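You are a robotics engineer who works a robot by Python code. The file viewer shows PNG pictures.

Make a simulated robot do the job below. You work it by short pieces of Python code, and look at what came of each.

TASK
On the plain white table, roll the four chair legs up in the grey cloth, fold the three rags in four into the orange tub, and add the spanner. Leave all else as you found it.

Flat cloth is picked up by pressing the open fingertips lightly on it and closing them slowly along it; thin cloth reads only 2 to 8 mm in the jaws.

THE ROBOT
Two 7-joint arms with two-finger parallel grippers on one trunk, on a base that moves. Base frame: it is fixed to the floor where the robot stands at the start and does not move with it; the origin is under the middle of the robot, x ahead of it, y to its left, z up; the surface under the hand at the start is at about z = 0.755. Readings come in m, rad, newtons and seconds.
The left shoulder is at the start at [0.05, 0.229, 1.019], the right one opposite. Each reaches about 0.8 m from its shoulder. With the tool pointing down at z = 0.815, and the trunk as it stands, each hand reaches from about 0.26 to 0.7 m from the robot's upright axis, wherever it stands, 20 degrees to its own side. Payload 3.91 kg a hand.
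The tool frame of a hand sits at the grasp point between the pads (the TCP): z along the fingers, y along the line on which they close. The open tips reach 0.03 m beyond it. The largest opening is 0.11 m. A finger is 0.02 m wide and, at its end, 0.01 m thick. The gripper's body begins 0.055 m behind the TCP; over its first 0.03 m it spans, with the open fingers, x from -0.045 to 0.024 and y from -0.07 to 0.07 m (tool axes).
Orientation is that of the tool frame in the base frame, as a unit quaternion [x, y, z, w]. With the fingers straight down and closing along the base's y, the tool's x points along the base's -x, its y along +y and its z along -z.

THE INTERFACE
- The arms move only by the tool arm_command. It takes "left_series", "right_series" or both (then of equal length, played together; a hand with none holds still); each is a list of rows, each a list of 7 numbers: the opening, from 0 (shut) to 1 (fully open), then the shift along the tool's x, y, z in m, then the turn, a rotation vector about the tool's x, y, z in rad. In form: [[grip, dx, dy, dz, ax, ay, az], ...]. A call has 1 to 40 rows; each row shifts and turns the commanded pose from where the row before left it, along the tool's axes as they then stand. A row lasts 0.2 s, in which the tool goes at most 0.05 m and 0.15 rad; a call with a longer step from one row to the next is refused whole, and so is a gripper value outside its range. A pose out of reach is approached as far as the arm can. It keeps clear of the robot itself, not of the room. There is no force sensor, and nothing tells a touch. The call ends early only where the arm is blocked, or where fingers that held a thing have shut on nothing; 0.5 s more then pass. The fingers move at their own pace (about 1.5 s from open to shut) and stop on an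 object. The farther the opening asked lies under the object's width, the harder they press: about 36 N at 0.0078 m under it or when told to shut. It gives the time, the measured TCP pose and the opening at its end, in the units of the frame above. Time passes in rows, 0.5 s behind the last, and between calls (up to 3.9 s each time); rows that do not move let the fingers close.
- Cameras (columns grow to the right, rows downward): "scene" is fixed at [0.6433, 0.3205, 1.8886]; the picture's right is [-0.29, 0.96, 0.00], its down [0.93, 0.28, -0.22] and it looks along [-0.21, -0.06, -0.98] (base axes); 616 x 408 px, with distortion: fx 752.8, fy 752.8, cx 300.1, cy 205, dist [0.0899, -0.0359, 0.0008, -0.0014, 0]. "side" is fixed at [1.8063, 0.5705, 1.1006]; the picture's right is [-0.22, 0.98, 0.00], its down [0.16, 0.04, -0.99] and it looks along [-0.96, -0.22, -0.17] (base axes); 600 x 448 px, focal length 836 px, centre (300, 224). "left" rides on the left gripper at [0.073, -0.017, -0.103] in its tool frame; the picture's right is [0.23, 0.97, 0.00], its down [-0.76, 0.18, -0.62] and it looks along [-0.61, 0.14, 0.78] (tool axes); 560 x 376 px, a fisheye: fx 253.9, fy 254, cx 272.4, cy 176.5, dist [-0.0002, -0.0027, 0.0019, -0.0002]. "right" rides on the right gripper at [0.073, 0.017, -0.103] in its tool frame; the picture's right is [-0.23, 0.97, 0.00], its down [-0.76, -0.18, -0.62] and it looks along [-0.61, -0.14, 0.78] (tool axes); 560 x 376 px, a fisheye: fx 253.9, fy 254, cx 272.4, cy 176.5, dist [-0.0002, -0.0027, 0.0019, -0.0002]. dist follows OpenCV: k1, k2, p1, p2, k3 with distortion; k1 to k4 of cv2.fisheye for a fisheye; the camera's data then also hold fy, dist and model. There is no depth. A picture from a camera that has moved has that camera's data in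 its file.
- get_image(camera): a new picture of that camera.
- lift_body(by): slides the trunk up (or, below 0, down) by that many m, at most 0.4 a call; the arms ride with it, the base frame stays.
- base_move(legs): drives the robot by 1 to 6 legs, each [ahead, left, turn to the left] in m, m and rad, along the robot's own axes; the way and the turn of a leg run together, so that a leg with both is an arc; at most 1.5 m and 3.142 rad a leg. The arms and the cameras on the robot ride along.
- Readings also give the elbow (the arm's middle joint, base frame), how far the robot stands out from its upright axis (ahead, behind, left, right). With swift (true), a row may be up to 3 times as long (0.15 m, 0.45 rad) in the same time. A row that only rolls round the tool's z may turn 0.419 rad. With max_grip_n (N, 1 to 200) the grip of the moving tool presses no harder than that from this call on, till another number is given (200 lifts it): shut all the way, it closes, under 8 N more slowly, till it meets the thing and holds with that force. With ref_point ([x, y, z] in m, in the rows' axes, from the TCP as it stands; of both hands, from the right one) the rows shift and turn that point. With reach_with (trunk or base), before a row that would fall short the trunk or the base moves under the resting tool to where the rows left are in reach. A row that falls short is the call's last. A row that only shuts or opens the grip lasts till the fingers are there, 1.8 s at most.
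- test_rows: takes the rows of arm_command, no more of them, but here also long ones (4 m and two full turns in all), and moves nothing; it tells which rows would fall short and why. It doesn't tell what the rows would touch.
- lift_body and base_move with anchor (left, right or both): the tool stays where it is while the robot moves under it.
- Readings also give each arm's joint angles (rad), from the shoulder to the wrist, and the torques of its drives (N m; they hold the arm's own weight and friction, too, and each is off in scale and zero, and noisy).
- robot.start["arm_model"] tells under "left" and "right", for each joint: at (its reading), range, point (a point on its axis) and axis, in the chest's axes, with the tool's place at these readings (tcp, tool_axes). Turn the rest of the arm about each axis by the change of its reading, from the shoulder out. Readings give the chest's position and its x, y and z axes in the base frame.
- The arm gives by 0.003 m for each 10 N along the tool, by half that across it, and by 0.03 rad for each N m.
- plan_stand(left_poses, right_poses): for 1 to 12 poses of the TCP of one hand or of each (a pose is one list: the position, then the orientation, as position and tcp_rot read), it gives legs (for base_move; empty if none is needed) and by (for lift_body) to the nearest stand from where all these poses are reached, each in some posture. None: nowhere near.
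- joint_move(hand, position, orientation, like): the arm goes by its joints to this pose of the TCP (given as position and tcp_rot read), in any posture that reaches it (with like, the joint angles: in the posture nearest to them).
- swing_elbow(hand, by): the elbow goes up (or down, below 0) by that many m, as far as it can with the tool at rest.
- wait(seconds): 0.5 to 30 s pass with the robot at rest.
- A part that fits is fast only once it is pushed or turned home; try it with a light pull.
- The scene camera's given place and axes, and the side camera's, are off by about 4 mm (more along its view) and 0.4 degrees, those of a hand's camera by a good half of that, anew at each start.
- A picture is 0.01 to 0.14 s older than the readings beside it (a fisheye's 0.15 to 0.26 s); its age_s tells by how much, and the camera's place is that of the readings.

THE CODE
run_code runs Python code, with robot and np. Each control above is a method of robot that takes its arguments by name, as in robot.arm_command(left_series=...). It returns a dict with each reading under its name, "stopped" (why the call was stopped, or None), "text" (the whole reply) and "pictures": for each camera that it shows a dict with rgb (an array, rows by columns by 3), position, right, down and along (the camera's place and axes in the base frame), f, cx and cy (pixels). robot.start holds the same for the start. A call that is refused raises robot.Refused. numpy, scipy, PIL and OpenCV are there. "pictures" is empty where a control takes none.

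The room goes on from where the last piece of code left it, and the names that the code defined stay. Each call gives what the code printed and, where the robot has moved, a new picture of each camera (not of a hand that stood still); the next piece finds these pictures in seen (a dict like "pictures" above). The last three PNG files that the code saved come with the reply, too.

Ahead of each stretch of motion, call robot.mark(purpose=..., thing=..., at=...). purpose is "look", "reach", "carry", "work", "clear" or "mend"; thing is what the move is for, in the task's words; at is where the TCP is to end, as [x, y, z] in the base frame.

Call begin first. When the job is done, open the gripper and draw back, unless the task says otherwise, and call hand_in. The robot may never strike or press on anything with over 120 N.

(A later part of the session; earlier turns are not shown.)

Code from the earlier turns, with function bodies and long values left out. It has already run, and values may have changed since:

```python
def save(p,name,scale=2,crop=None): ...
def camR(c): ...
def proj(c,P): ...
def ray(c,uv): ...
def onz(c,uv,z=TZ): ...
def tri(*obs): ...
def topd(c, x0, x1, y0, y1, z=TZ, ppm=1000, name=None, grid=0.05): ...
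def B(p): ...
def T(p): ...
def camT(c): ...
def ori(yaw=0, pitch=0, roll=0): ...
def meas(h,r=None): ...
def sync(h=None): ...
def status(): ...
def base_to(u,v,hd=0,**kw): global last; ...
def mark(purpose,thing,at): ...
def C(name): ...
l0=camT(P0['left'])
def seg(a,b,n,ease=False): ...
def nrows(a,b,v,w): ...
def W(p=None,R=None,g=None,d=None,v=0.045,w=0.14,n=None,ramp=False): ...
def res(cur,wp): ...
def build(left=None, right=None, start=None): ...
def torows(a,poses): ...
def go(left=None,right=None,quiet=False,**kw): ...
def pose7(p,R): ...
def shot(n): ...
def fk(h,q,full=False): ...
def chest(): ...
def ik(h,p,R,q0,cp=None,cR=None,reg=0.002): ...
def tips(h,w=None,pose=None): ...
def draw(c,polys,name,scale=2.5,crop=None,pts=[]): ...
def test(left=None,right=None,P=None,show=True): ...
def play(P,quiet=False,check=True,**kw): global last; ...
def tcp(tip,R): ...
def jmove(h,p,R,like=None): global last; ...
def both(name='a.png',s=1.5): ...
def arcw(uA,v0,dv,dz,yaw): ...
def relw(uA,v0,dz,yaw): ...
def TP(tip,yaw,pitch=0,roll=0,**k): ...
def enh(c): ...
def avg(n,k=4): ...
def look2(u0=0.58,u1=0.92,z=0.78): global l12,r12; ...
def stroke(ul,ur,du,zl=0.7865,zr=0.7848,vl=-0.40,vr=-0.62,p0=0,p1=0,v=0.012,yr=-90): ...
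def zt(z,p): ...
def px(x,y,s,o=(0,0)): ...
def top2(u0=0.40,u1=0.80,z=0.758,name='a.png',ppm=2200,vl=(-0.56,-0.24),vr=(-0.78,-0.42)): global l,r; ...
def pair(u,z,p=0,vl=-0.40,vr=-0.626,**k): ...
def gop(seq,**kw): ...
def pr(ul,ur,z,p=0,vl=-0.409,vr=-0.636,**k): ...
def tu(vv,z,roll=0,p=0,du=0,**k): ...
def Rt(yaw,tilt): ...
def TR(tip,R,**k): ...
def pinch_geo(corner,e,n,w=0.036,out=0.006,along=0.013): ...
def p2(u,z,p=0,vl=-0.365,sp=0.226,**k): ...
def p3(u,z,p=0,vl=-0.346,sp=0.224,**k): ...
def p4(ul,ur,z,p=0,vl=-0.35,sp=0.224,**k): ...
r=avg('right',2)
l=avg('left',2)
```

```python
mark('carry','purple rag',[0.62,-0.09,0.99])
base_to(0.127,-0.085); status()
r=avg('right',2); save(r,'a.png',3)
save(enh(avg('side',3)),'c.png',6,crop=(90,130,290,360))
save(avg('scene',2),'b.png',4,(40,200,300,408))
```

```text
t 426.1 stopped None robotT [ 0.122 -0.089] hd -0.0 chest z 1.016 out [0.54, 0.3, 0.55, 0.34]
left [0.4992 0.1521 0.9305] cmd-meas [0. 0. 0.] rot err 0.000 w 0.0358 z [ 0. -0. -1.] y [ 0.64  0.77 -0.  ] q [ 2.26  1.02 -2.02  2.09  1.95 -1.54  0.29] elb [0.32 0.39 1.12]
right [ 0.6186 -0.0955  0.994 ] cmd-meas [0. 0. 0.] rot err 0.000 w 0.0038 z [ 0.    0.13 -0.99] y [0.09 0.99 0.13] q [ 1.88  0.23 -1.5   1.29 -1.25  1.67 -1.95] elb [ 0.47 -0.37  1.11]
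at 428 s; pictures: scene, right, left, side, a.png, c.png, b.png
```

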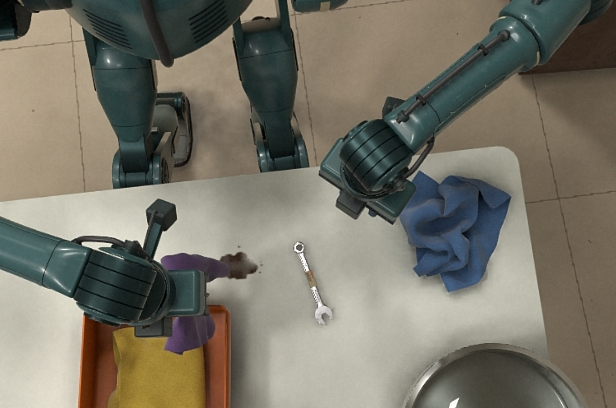

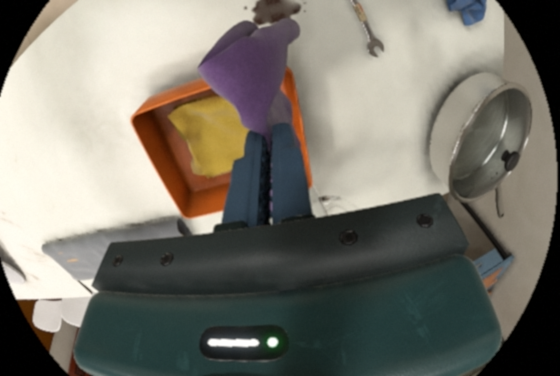

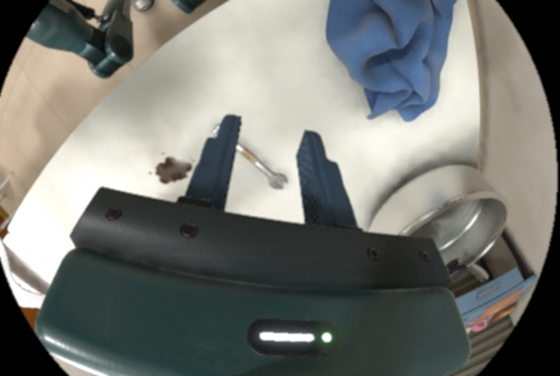

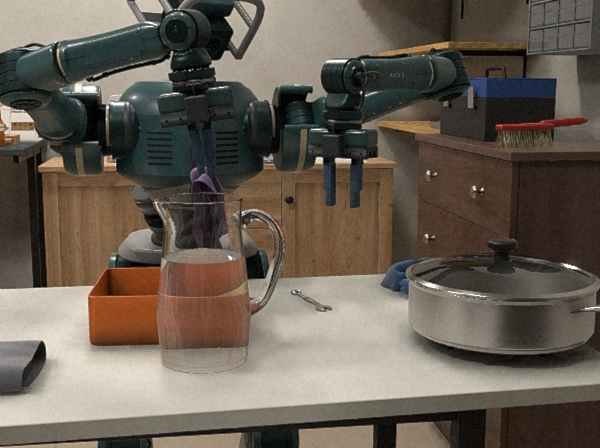

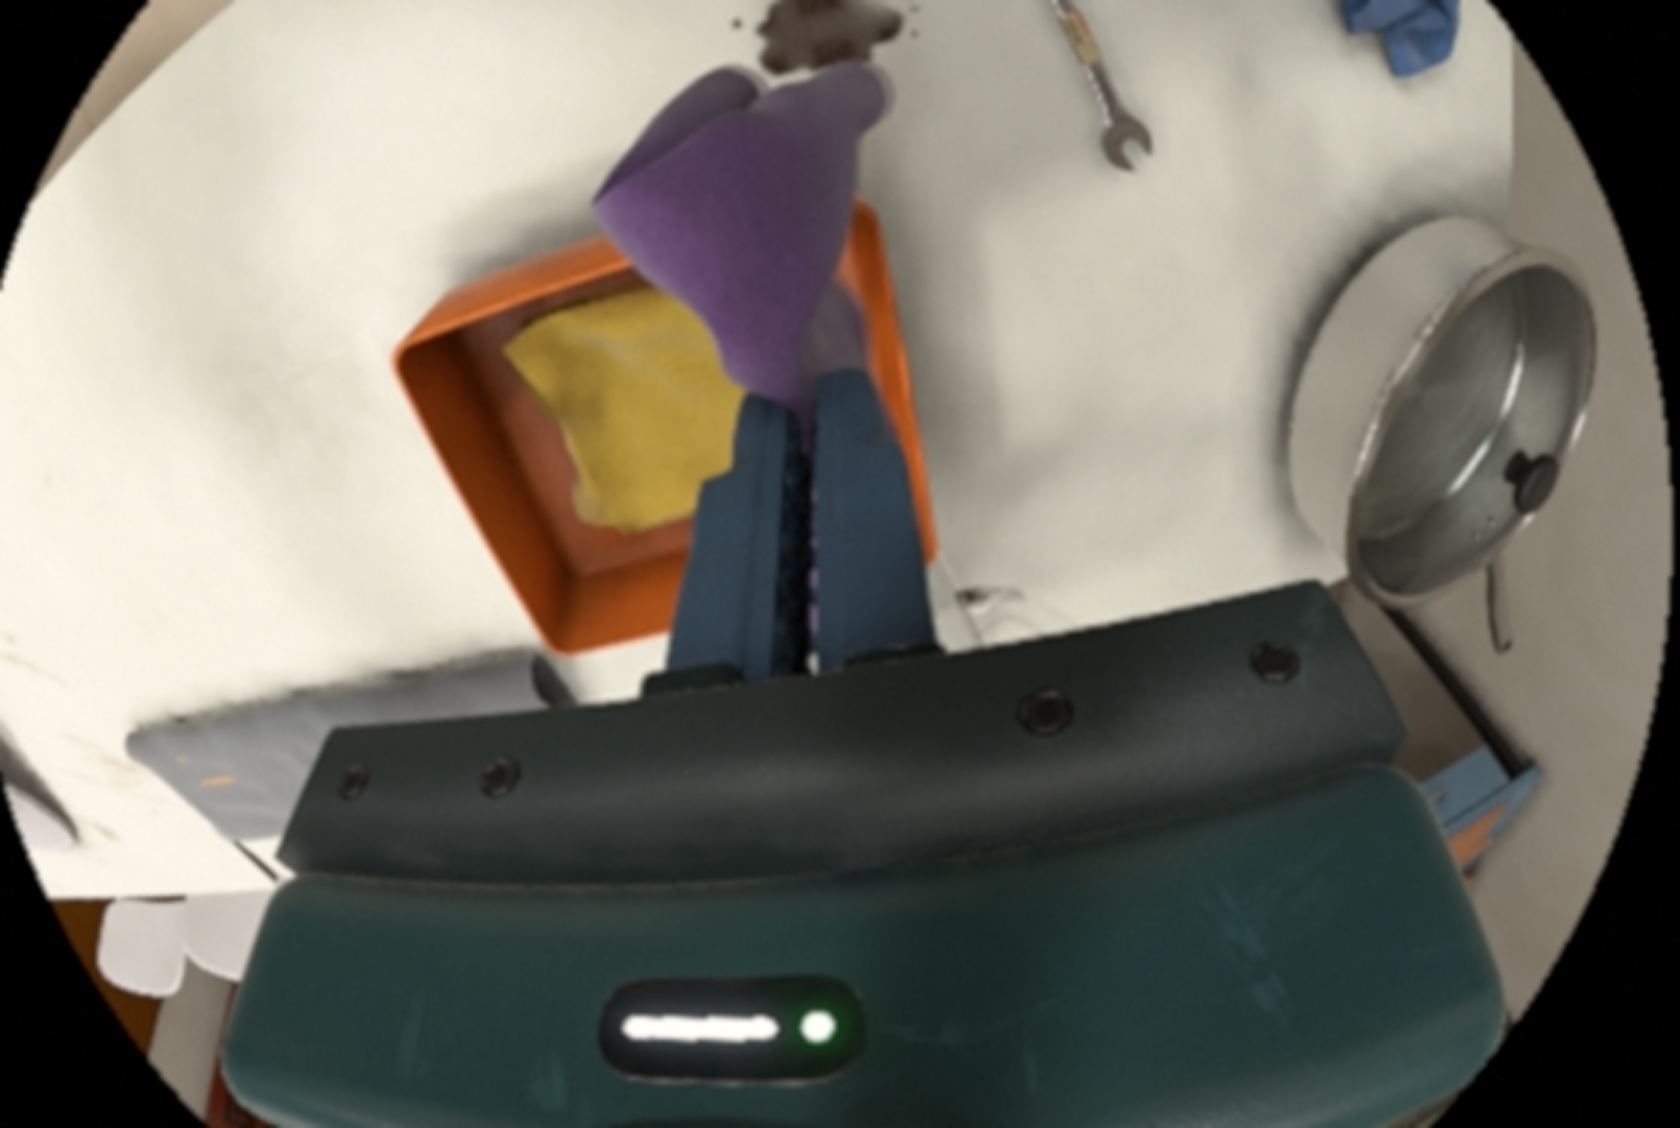

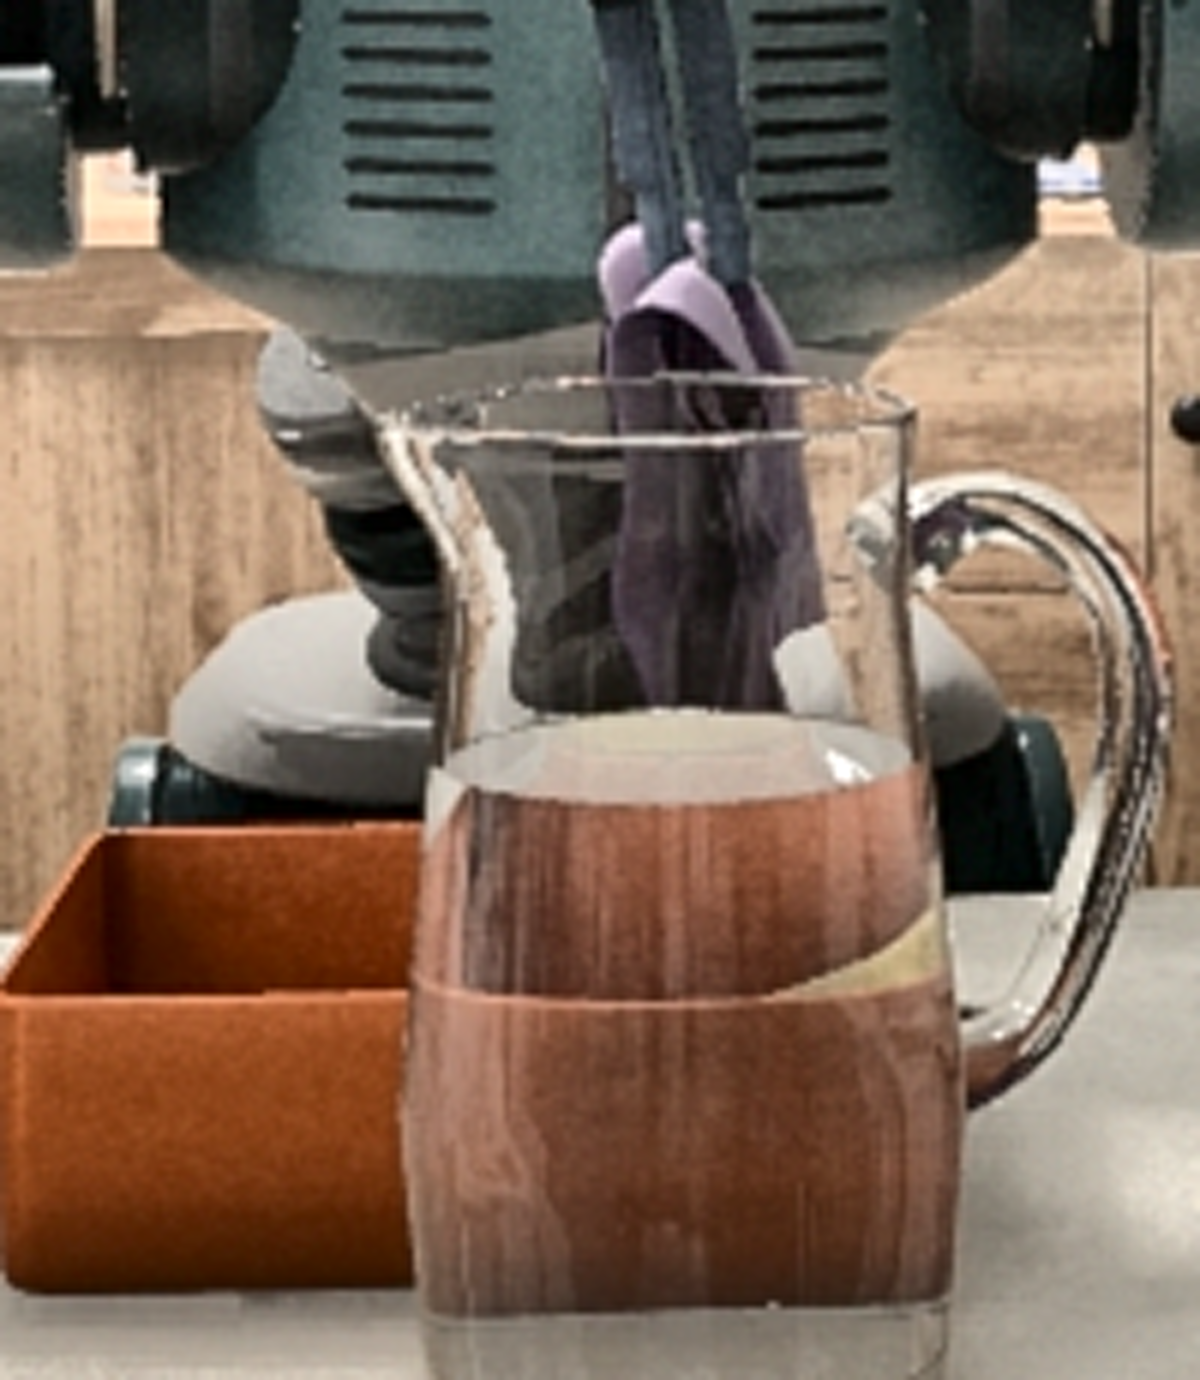

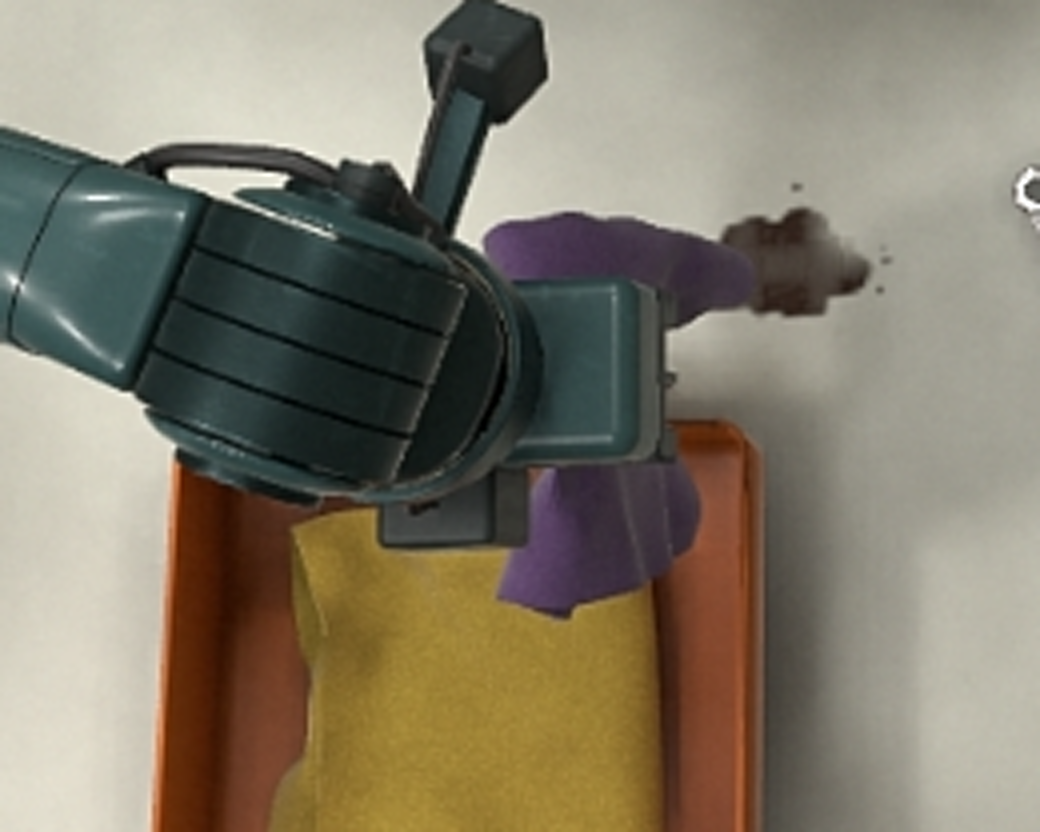

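```python
r=avg('right',3); sc=avg('scene',3)
topd(r,0.56,0.82,-0.30,0.0,z=0.82,ppm=3000,grid=0.02,name='a.png')
print("A'",tri((r,(880/3,85/3)),(sc,px(750,270,4,(40,200)))))
print("O",tri((r,(595/3,203/3)),(sc,px(487,240,4,(40,200)))))
print('far spine',onz(sc,px(570,615,4,(40,200)),0.95),onz(sc,px(500,600,4,(40,200)),0.95),'far low',onz(sc,px(697,520,4,(40,200)),0.845))
```

```text
A' (array([ 0.56936007, -0.04280267,  0.87837151]), [0.002487337740302867, 0.0024868650766792324])
O (array([ 0.56294418, -0.11242813,  0.96973431]), [0.00022622731230133943, 0.00022261438392712525])
far spine [ 0.67714823 -0.09838745  0.95      ] [ 0.67026933 -0.11913288  0.95      ] far low [ 0.64599705 -0.06897826  0.845     ]
at 428 s; pictures: a.png
```

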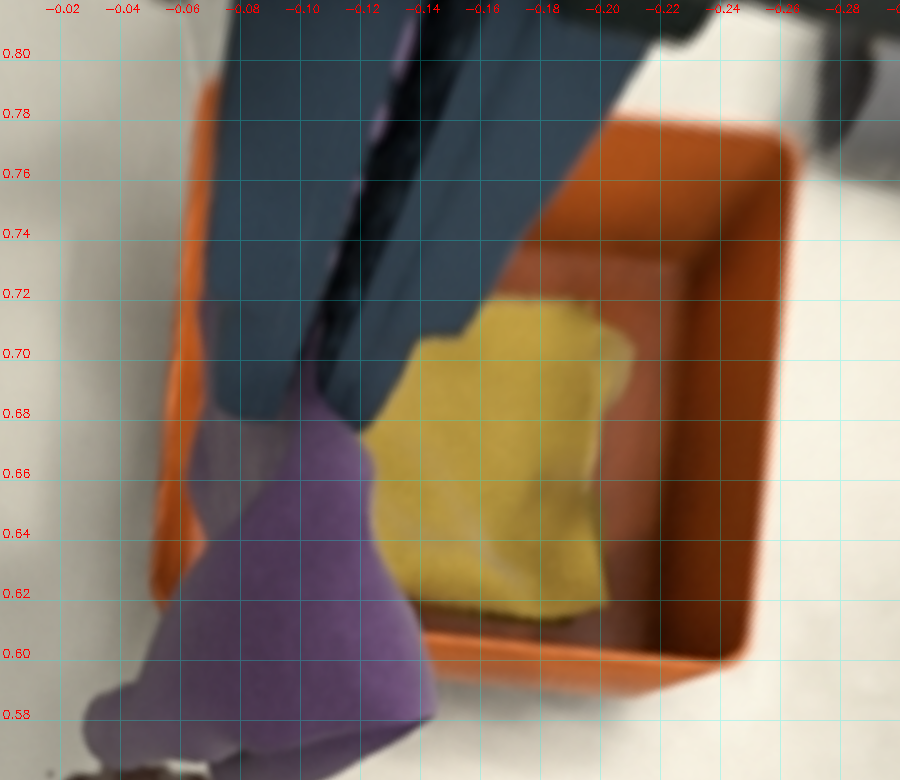

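```python
mark('carry','purple rag',[0.69,-0.22,0.82])
go(right=[tu(-0.10,0.962,10,du=-0.03,v=0.025),tu(-0.097,0.94,13,du=0.0,v=0.02),tu(-0.093,0.908,15,du=0.002,v=0.015),tu(-0.115,0.892,15,du=0.002,v=0.014),tu(-0.15,0.87,15,du=0.002,v=0.018)])
r=avg('right',1); save(r,'b.png',3)
save(avg('scene',2),'a.png',5,(40,260,260,408))
save(enh(avg('side',3)),'c.png',6,crop=(80,170,260,350))
```

```text
t 430.7 stopped None robotT [ 0.122 -0.089] hd -0.0 chest z 1.016 out [0.62, 0.3, 0.55, 0.38]
left [0.4991 0.1525 0.9304] cmd-meas [ 0.1 -0.4  0.1] rot err 0.000 w 0.0358 z [ 0. -0. -1.] y [ 0.64  0.77 -0.  ] q [ 2.26  1.02 -2.02  2.09  1.95 -1.54  0.29] elb [0.32 0.39 1.12]
right [ 0.6957 -0.1583  0.8988] cmd-meas [-0.2  0.5  0.2] rot err 0.002 w 0.0038 z [ 0.    0.26 -0.97] y [0.09 0.96 0.26] q [ 1.67  0.35 -1.52  1.14 -1.34  1.5  -2.25] elb [ 0.47 -0.41  1.05]
at 431 s; pictures: scene, right, side, b.png, a.png, c.png
```

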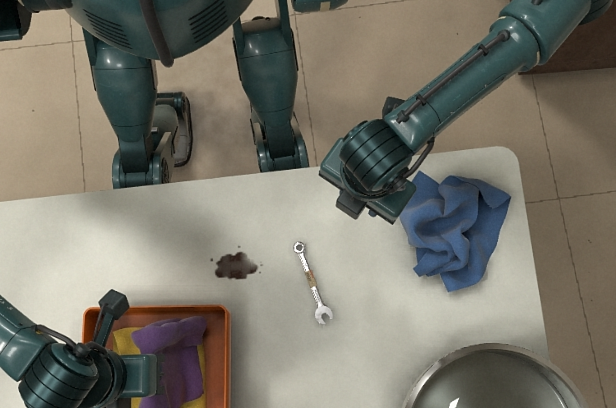

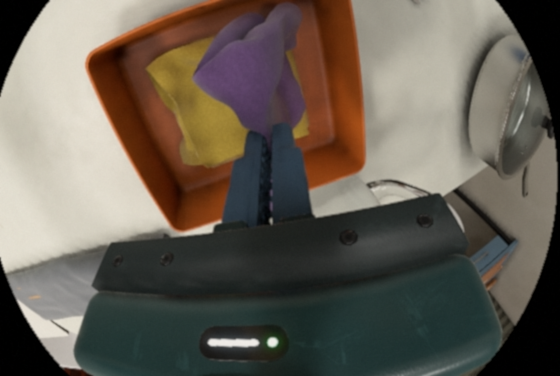

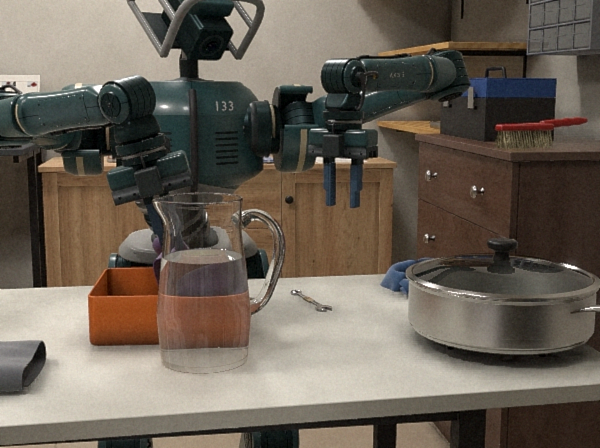

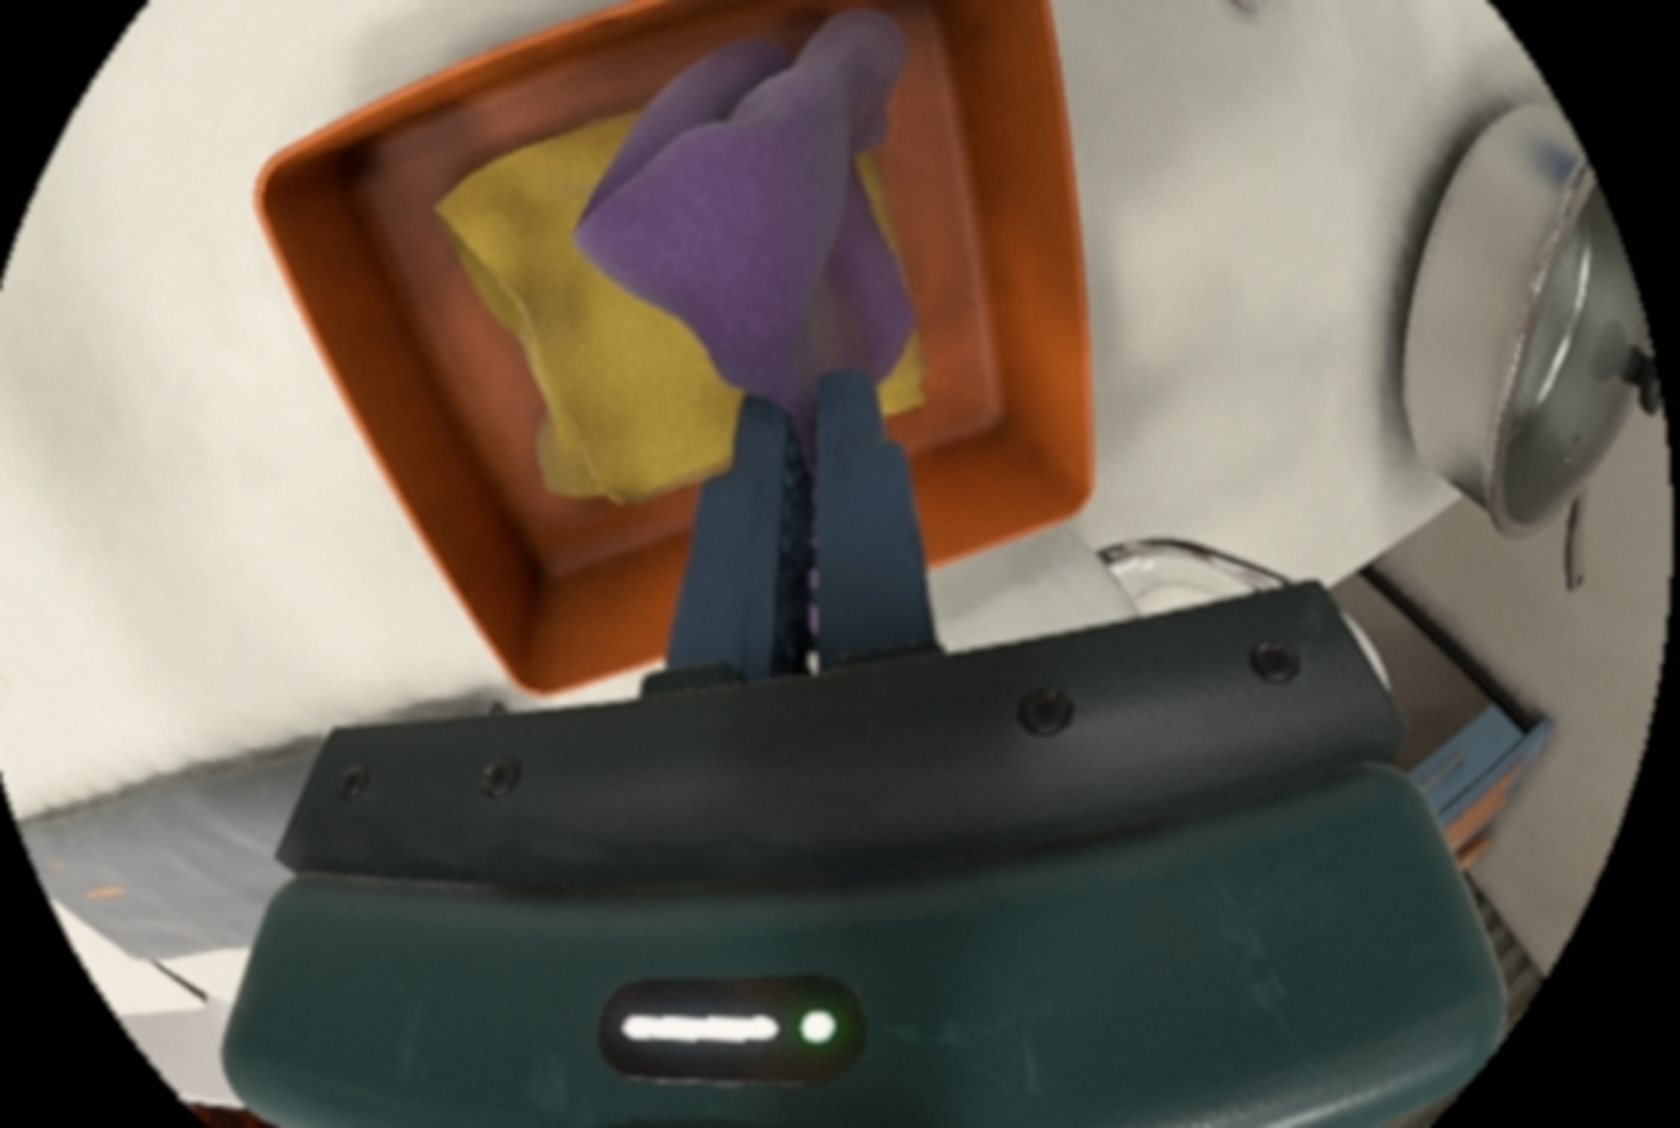

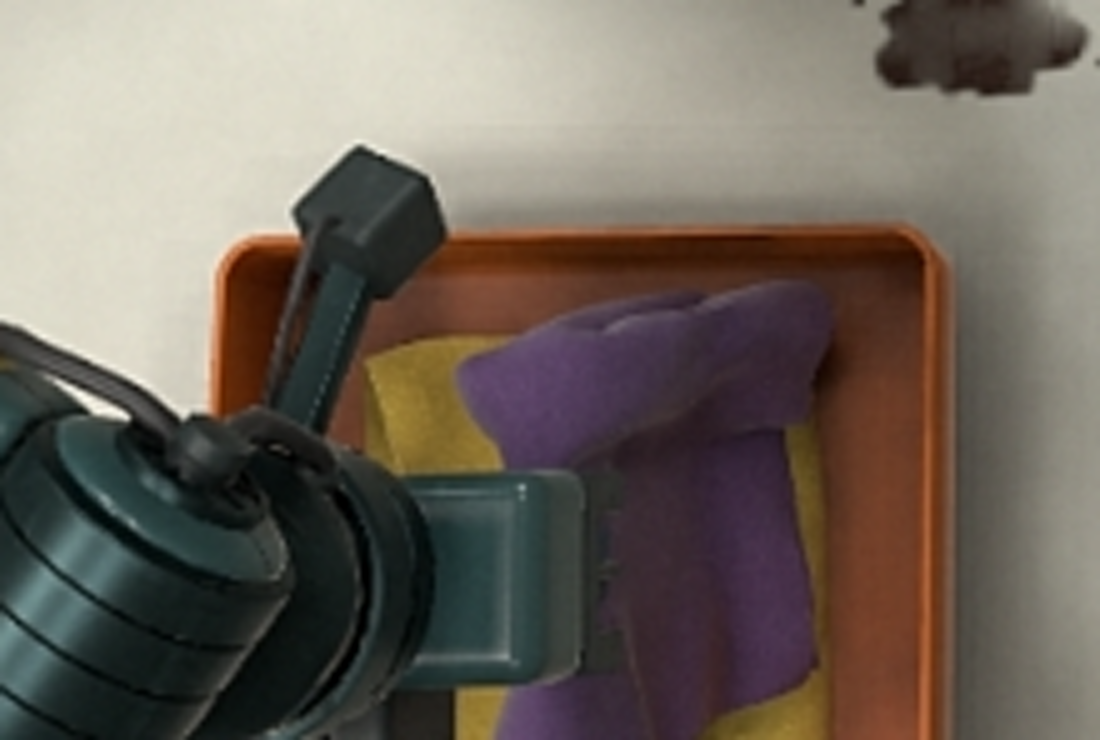

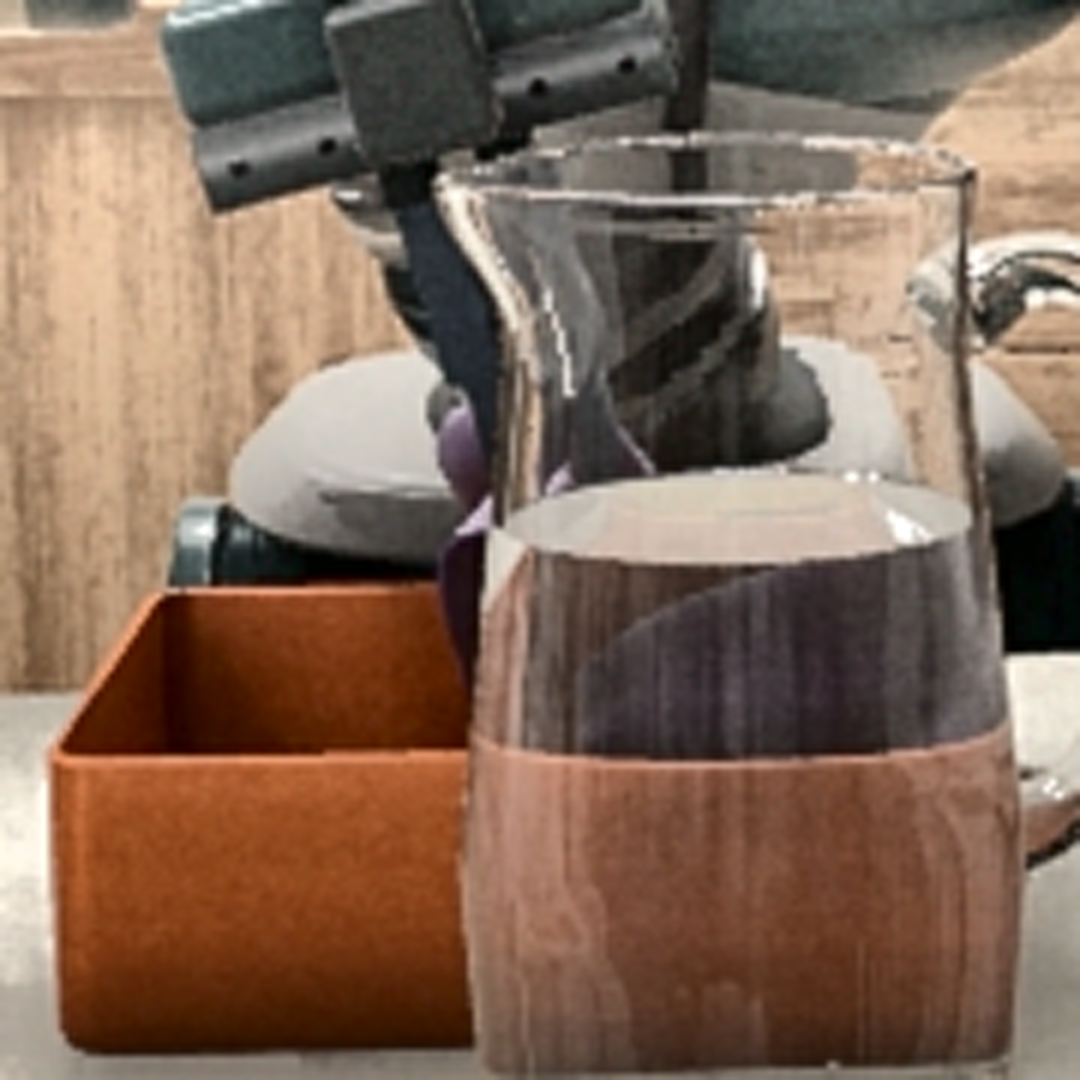

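```python
go(right=[tu(-0.185,0.838,15,du=0.004,v=0.018),tu(-0.208,0.802,14,du=0.006,v=0.015),tu(-0.211,0.783,11,du=0.007,v=0.01)])
r=avg('right',1); save(r,'b.png',3)
save(avg('scene',2),'a.png',5,(40,260,260,408))
```

```text
t 433.2 stopped None robotT [ 0.122 -0.089] hd -0.0 chest z 1.016 out [0.62, 0.3, 0.55, 0.41]
left [0.4991 0.1526 0.9304] cmd-meas [ 0.  -0.4  0.1] rot err 0.000 w 0.0358 z [ 0. -0. -1.] y [ 0.64  0.77 -0.  ] q [ 2.26  1.02 -2.02  2.09  1.95 -1.54  0.29] elb [0.32 0.39 1.12]
right [ 0.6945 -0.2167  0.8123] cmd-meas [ 0.5 -0.   0.1] rot err 0.001 w 0.0038 z [ 0.    0.19 -0.98] y [0.09 0.98 0.19] q [ 1.54  0.47 -1.58  1.22 -1.44  1.41 -2.32] elb [ 0.46 -0.44  1.01]
at 433 s; pictures: scene, right, side, b.png, a.png
```

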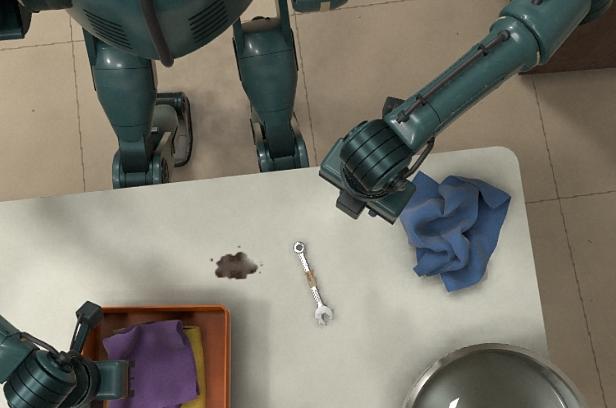

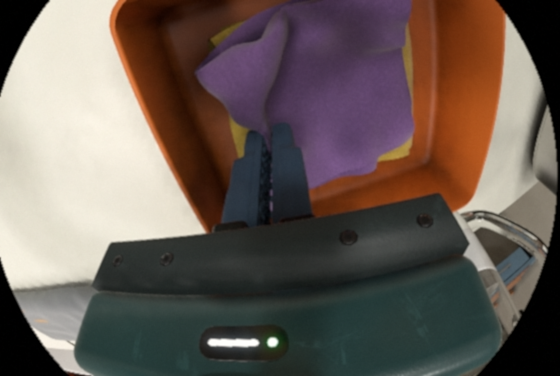

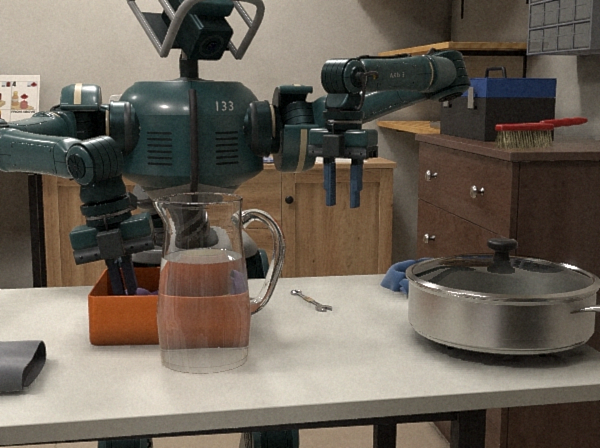

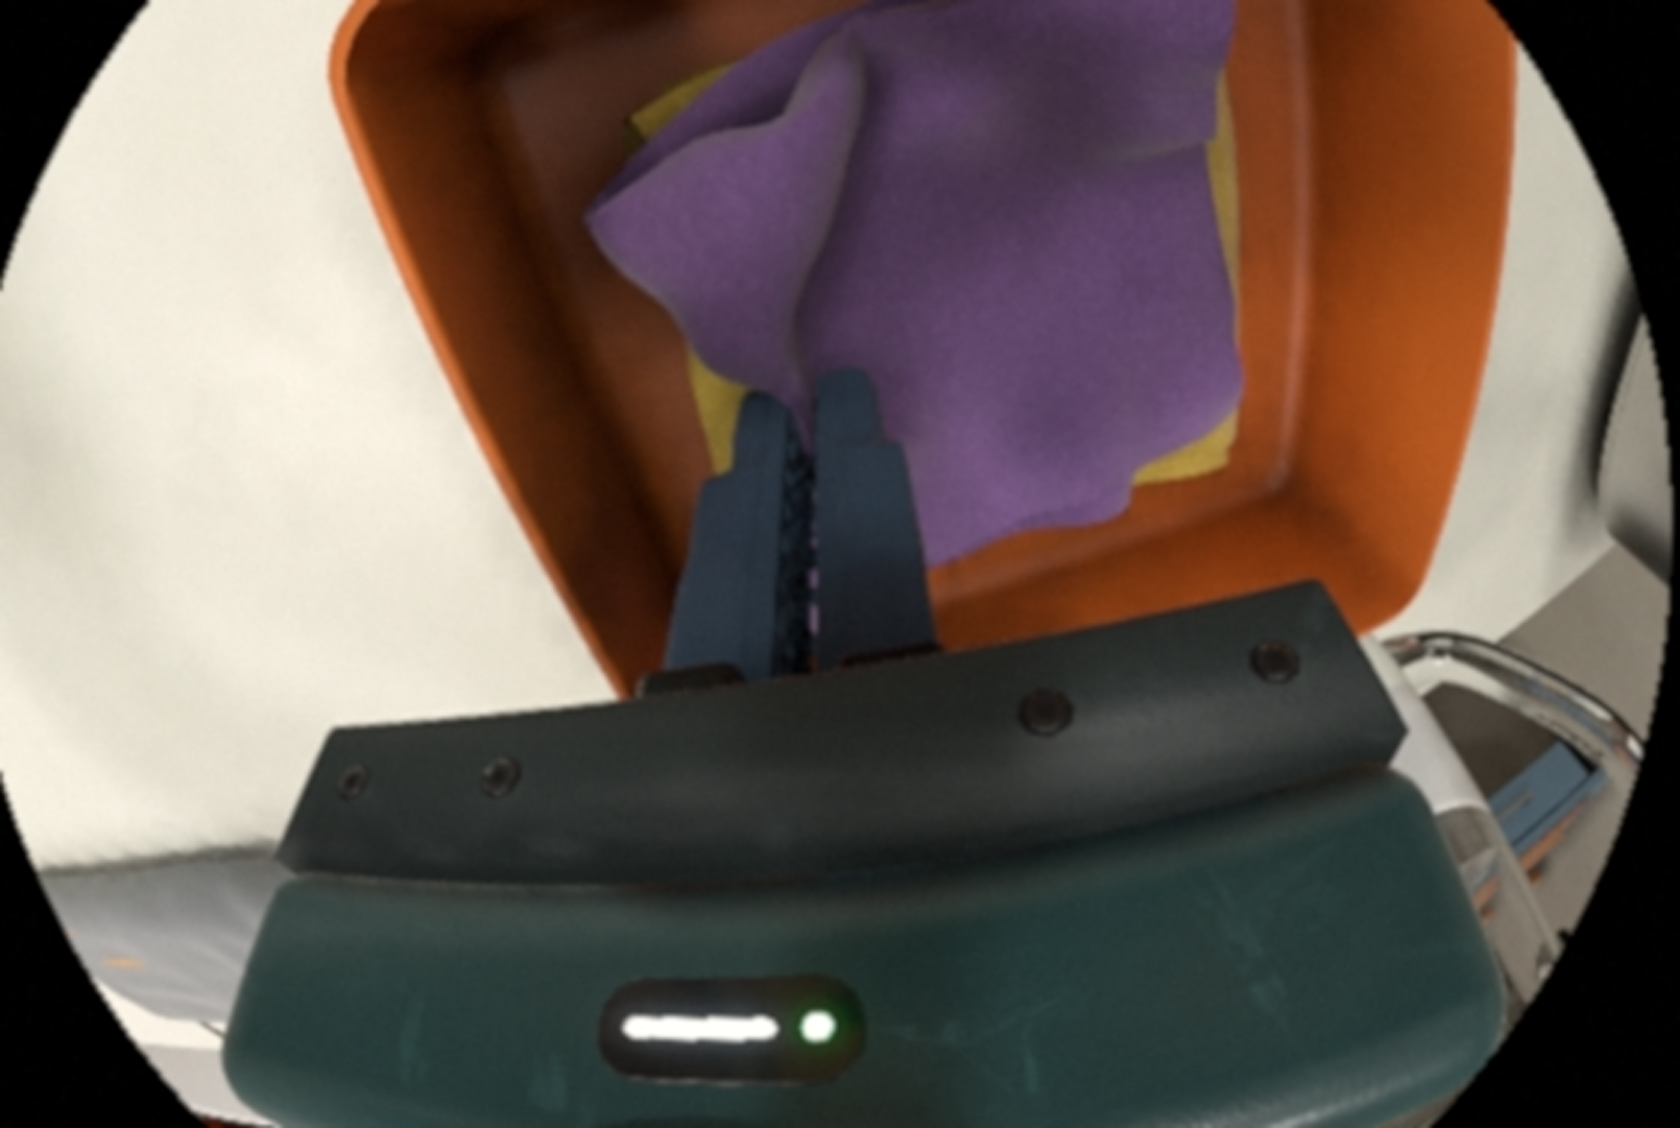

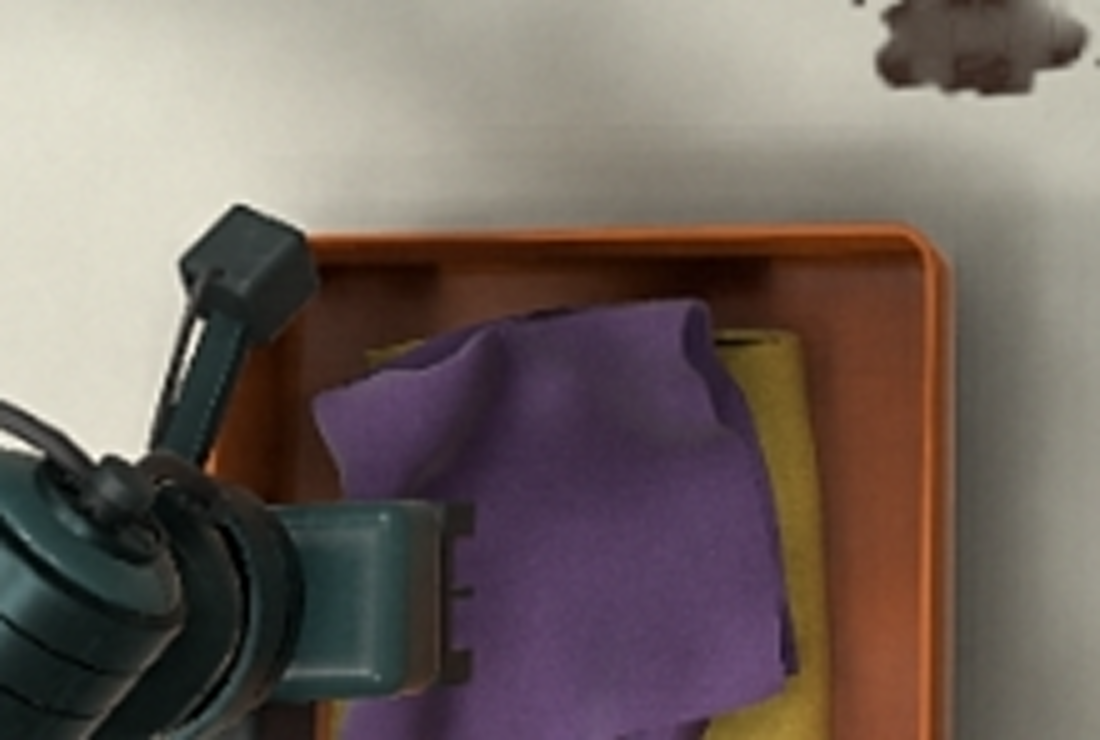

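```python
mark('clear','purple rag',[0.62,-0.20,0.93])
go(right=[tu(-0.210,0.777,9,du=0.007,v=0.01),tu(-0.215,0.777,2,du=0.007,g=0.028/0.11,n=4,ramp=True),tu(-0.215,0.80,0,du=0.007,v=0.015),tu(-0.205,0.87,0,du=0.0,v=0.035)],quiet=True)
r=avg('right',3); save(r,'b.png',3)
topd(r,0.59,0.80,-0.28,-0.04,z=0.778,ppm=4000,grid=0.02,name='a.png')
save(avg('scene',2),'c.png',5,(40,260,260,408))
```

```text
at 436 s; pictures: scene, right, side, b.png, a.png, c.png
```

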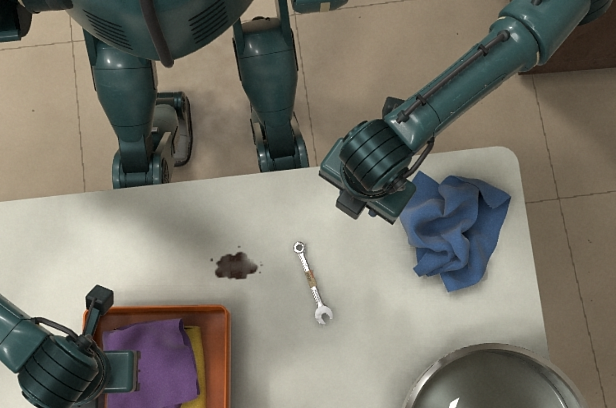

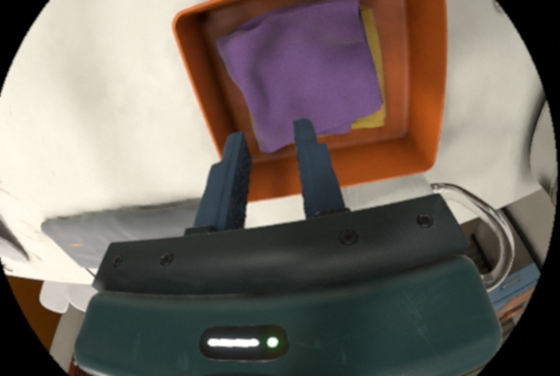

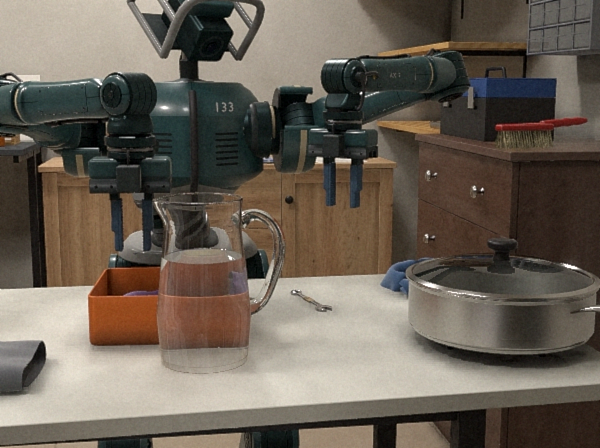

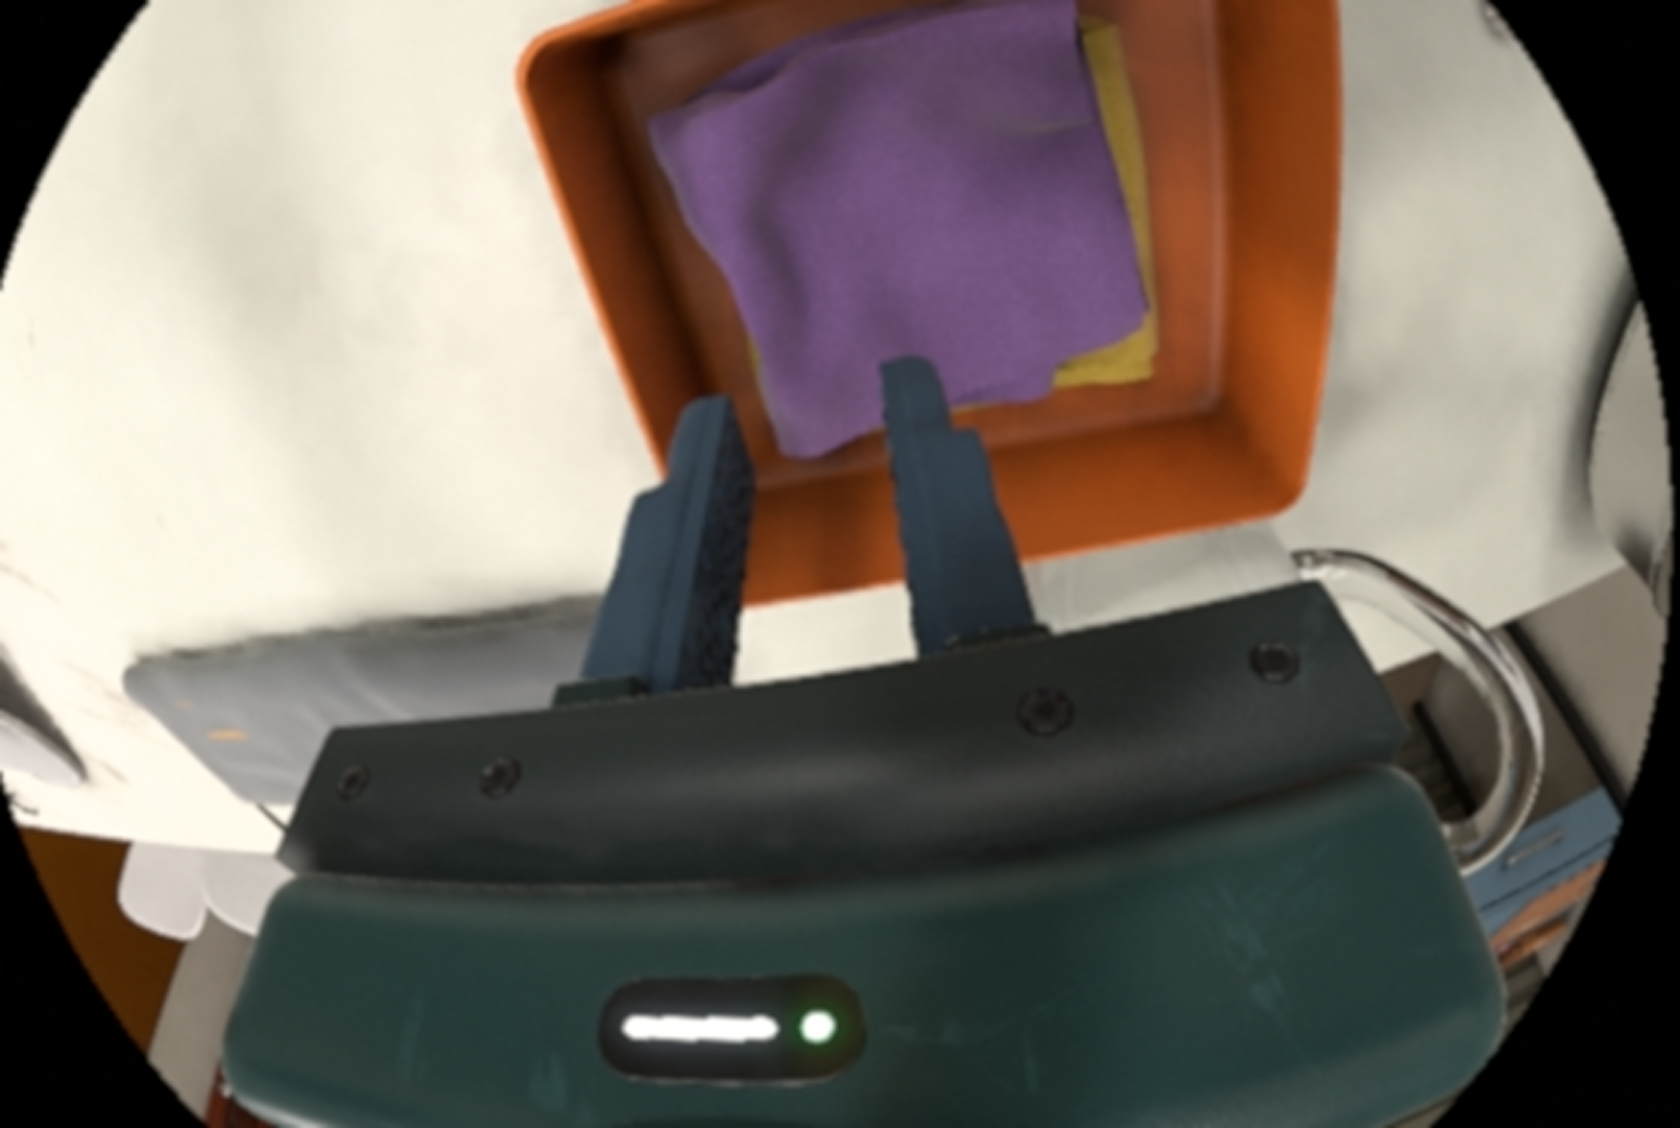

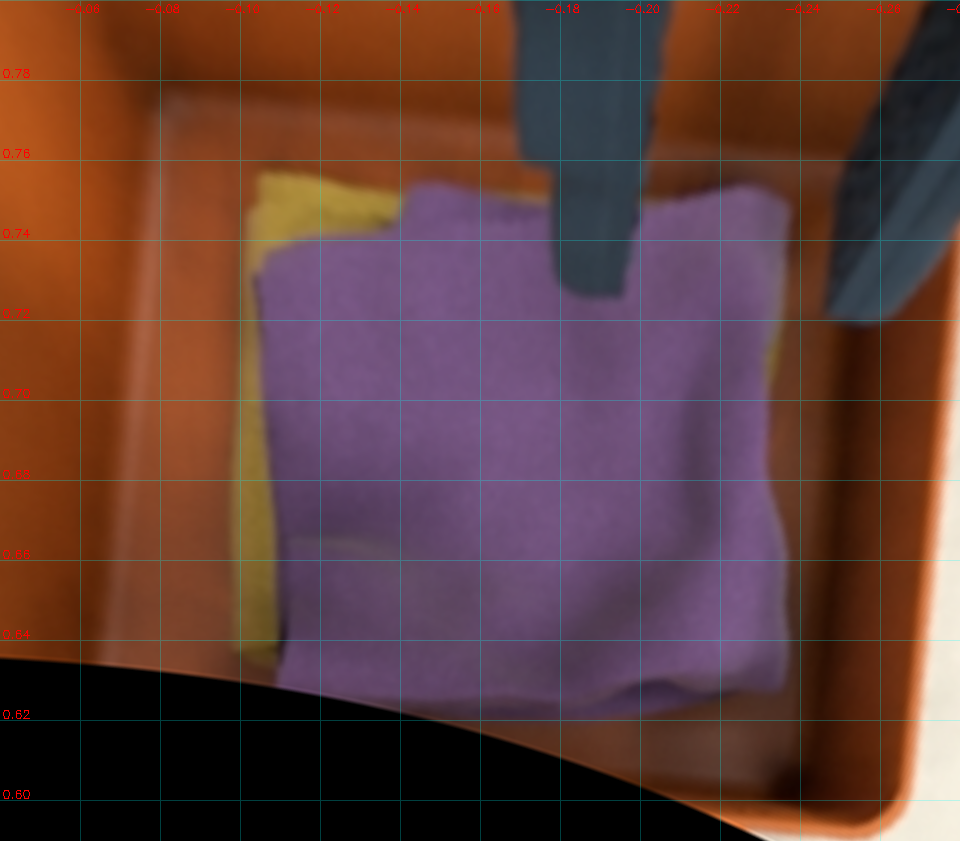

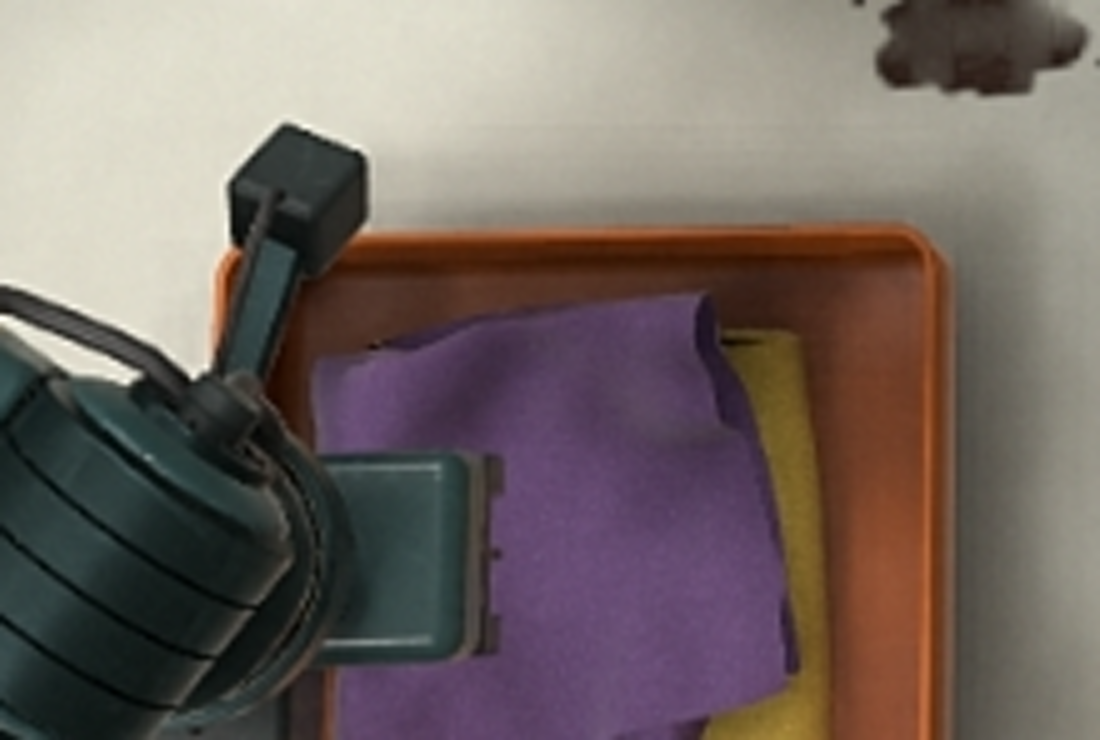

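```python
sc=avg('scene',6); l=avg('left',5); sd=avg('side',5)
save(enh(sc),'a.png',8,(385,160,525,305))
save(enh(l),'b.png',7,(310,0,480,140))
save(enh(l0),'c.png',3)
```

```text
at 436 s; pictures: a.png, b.png, c.png
```

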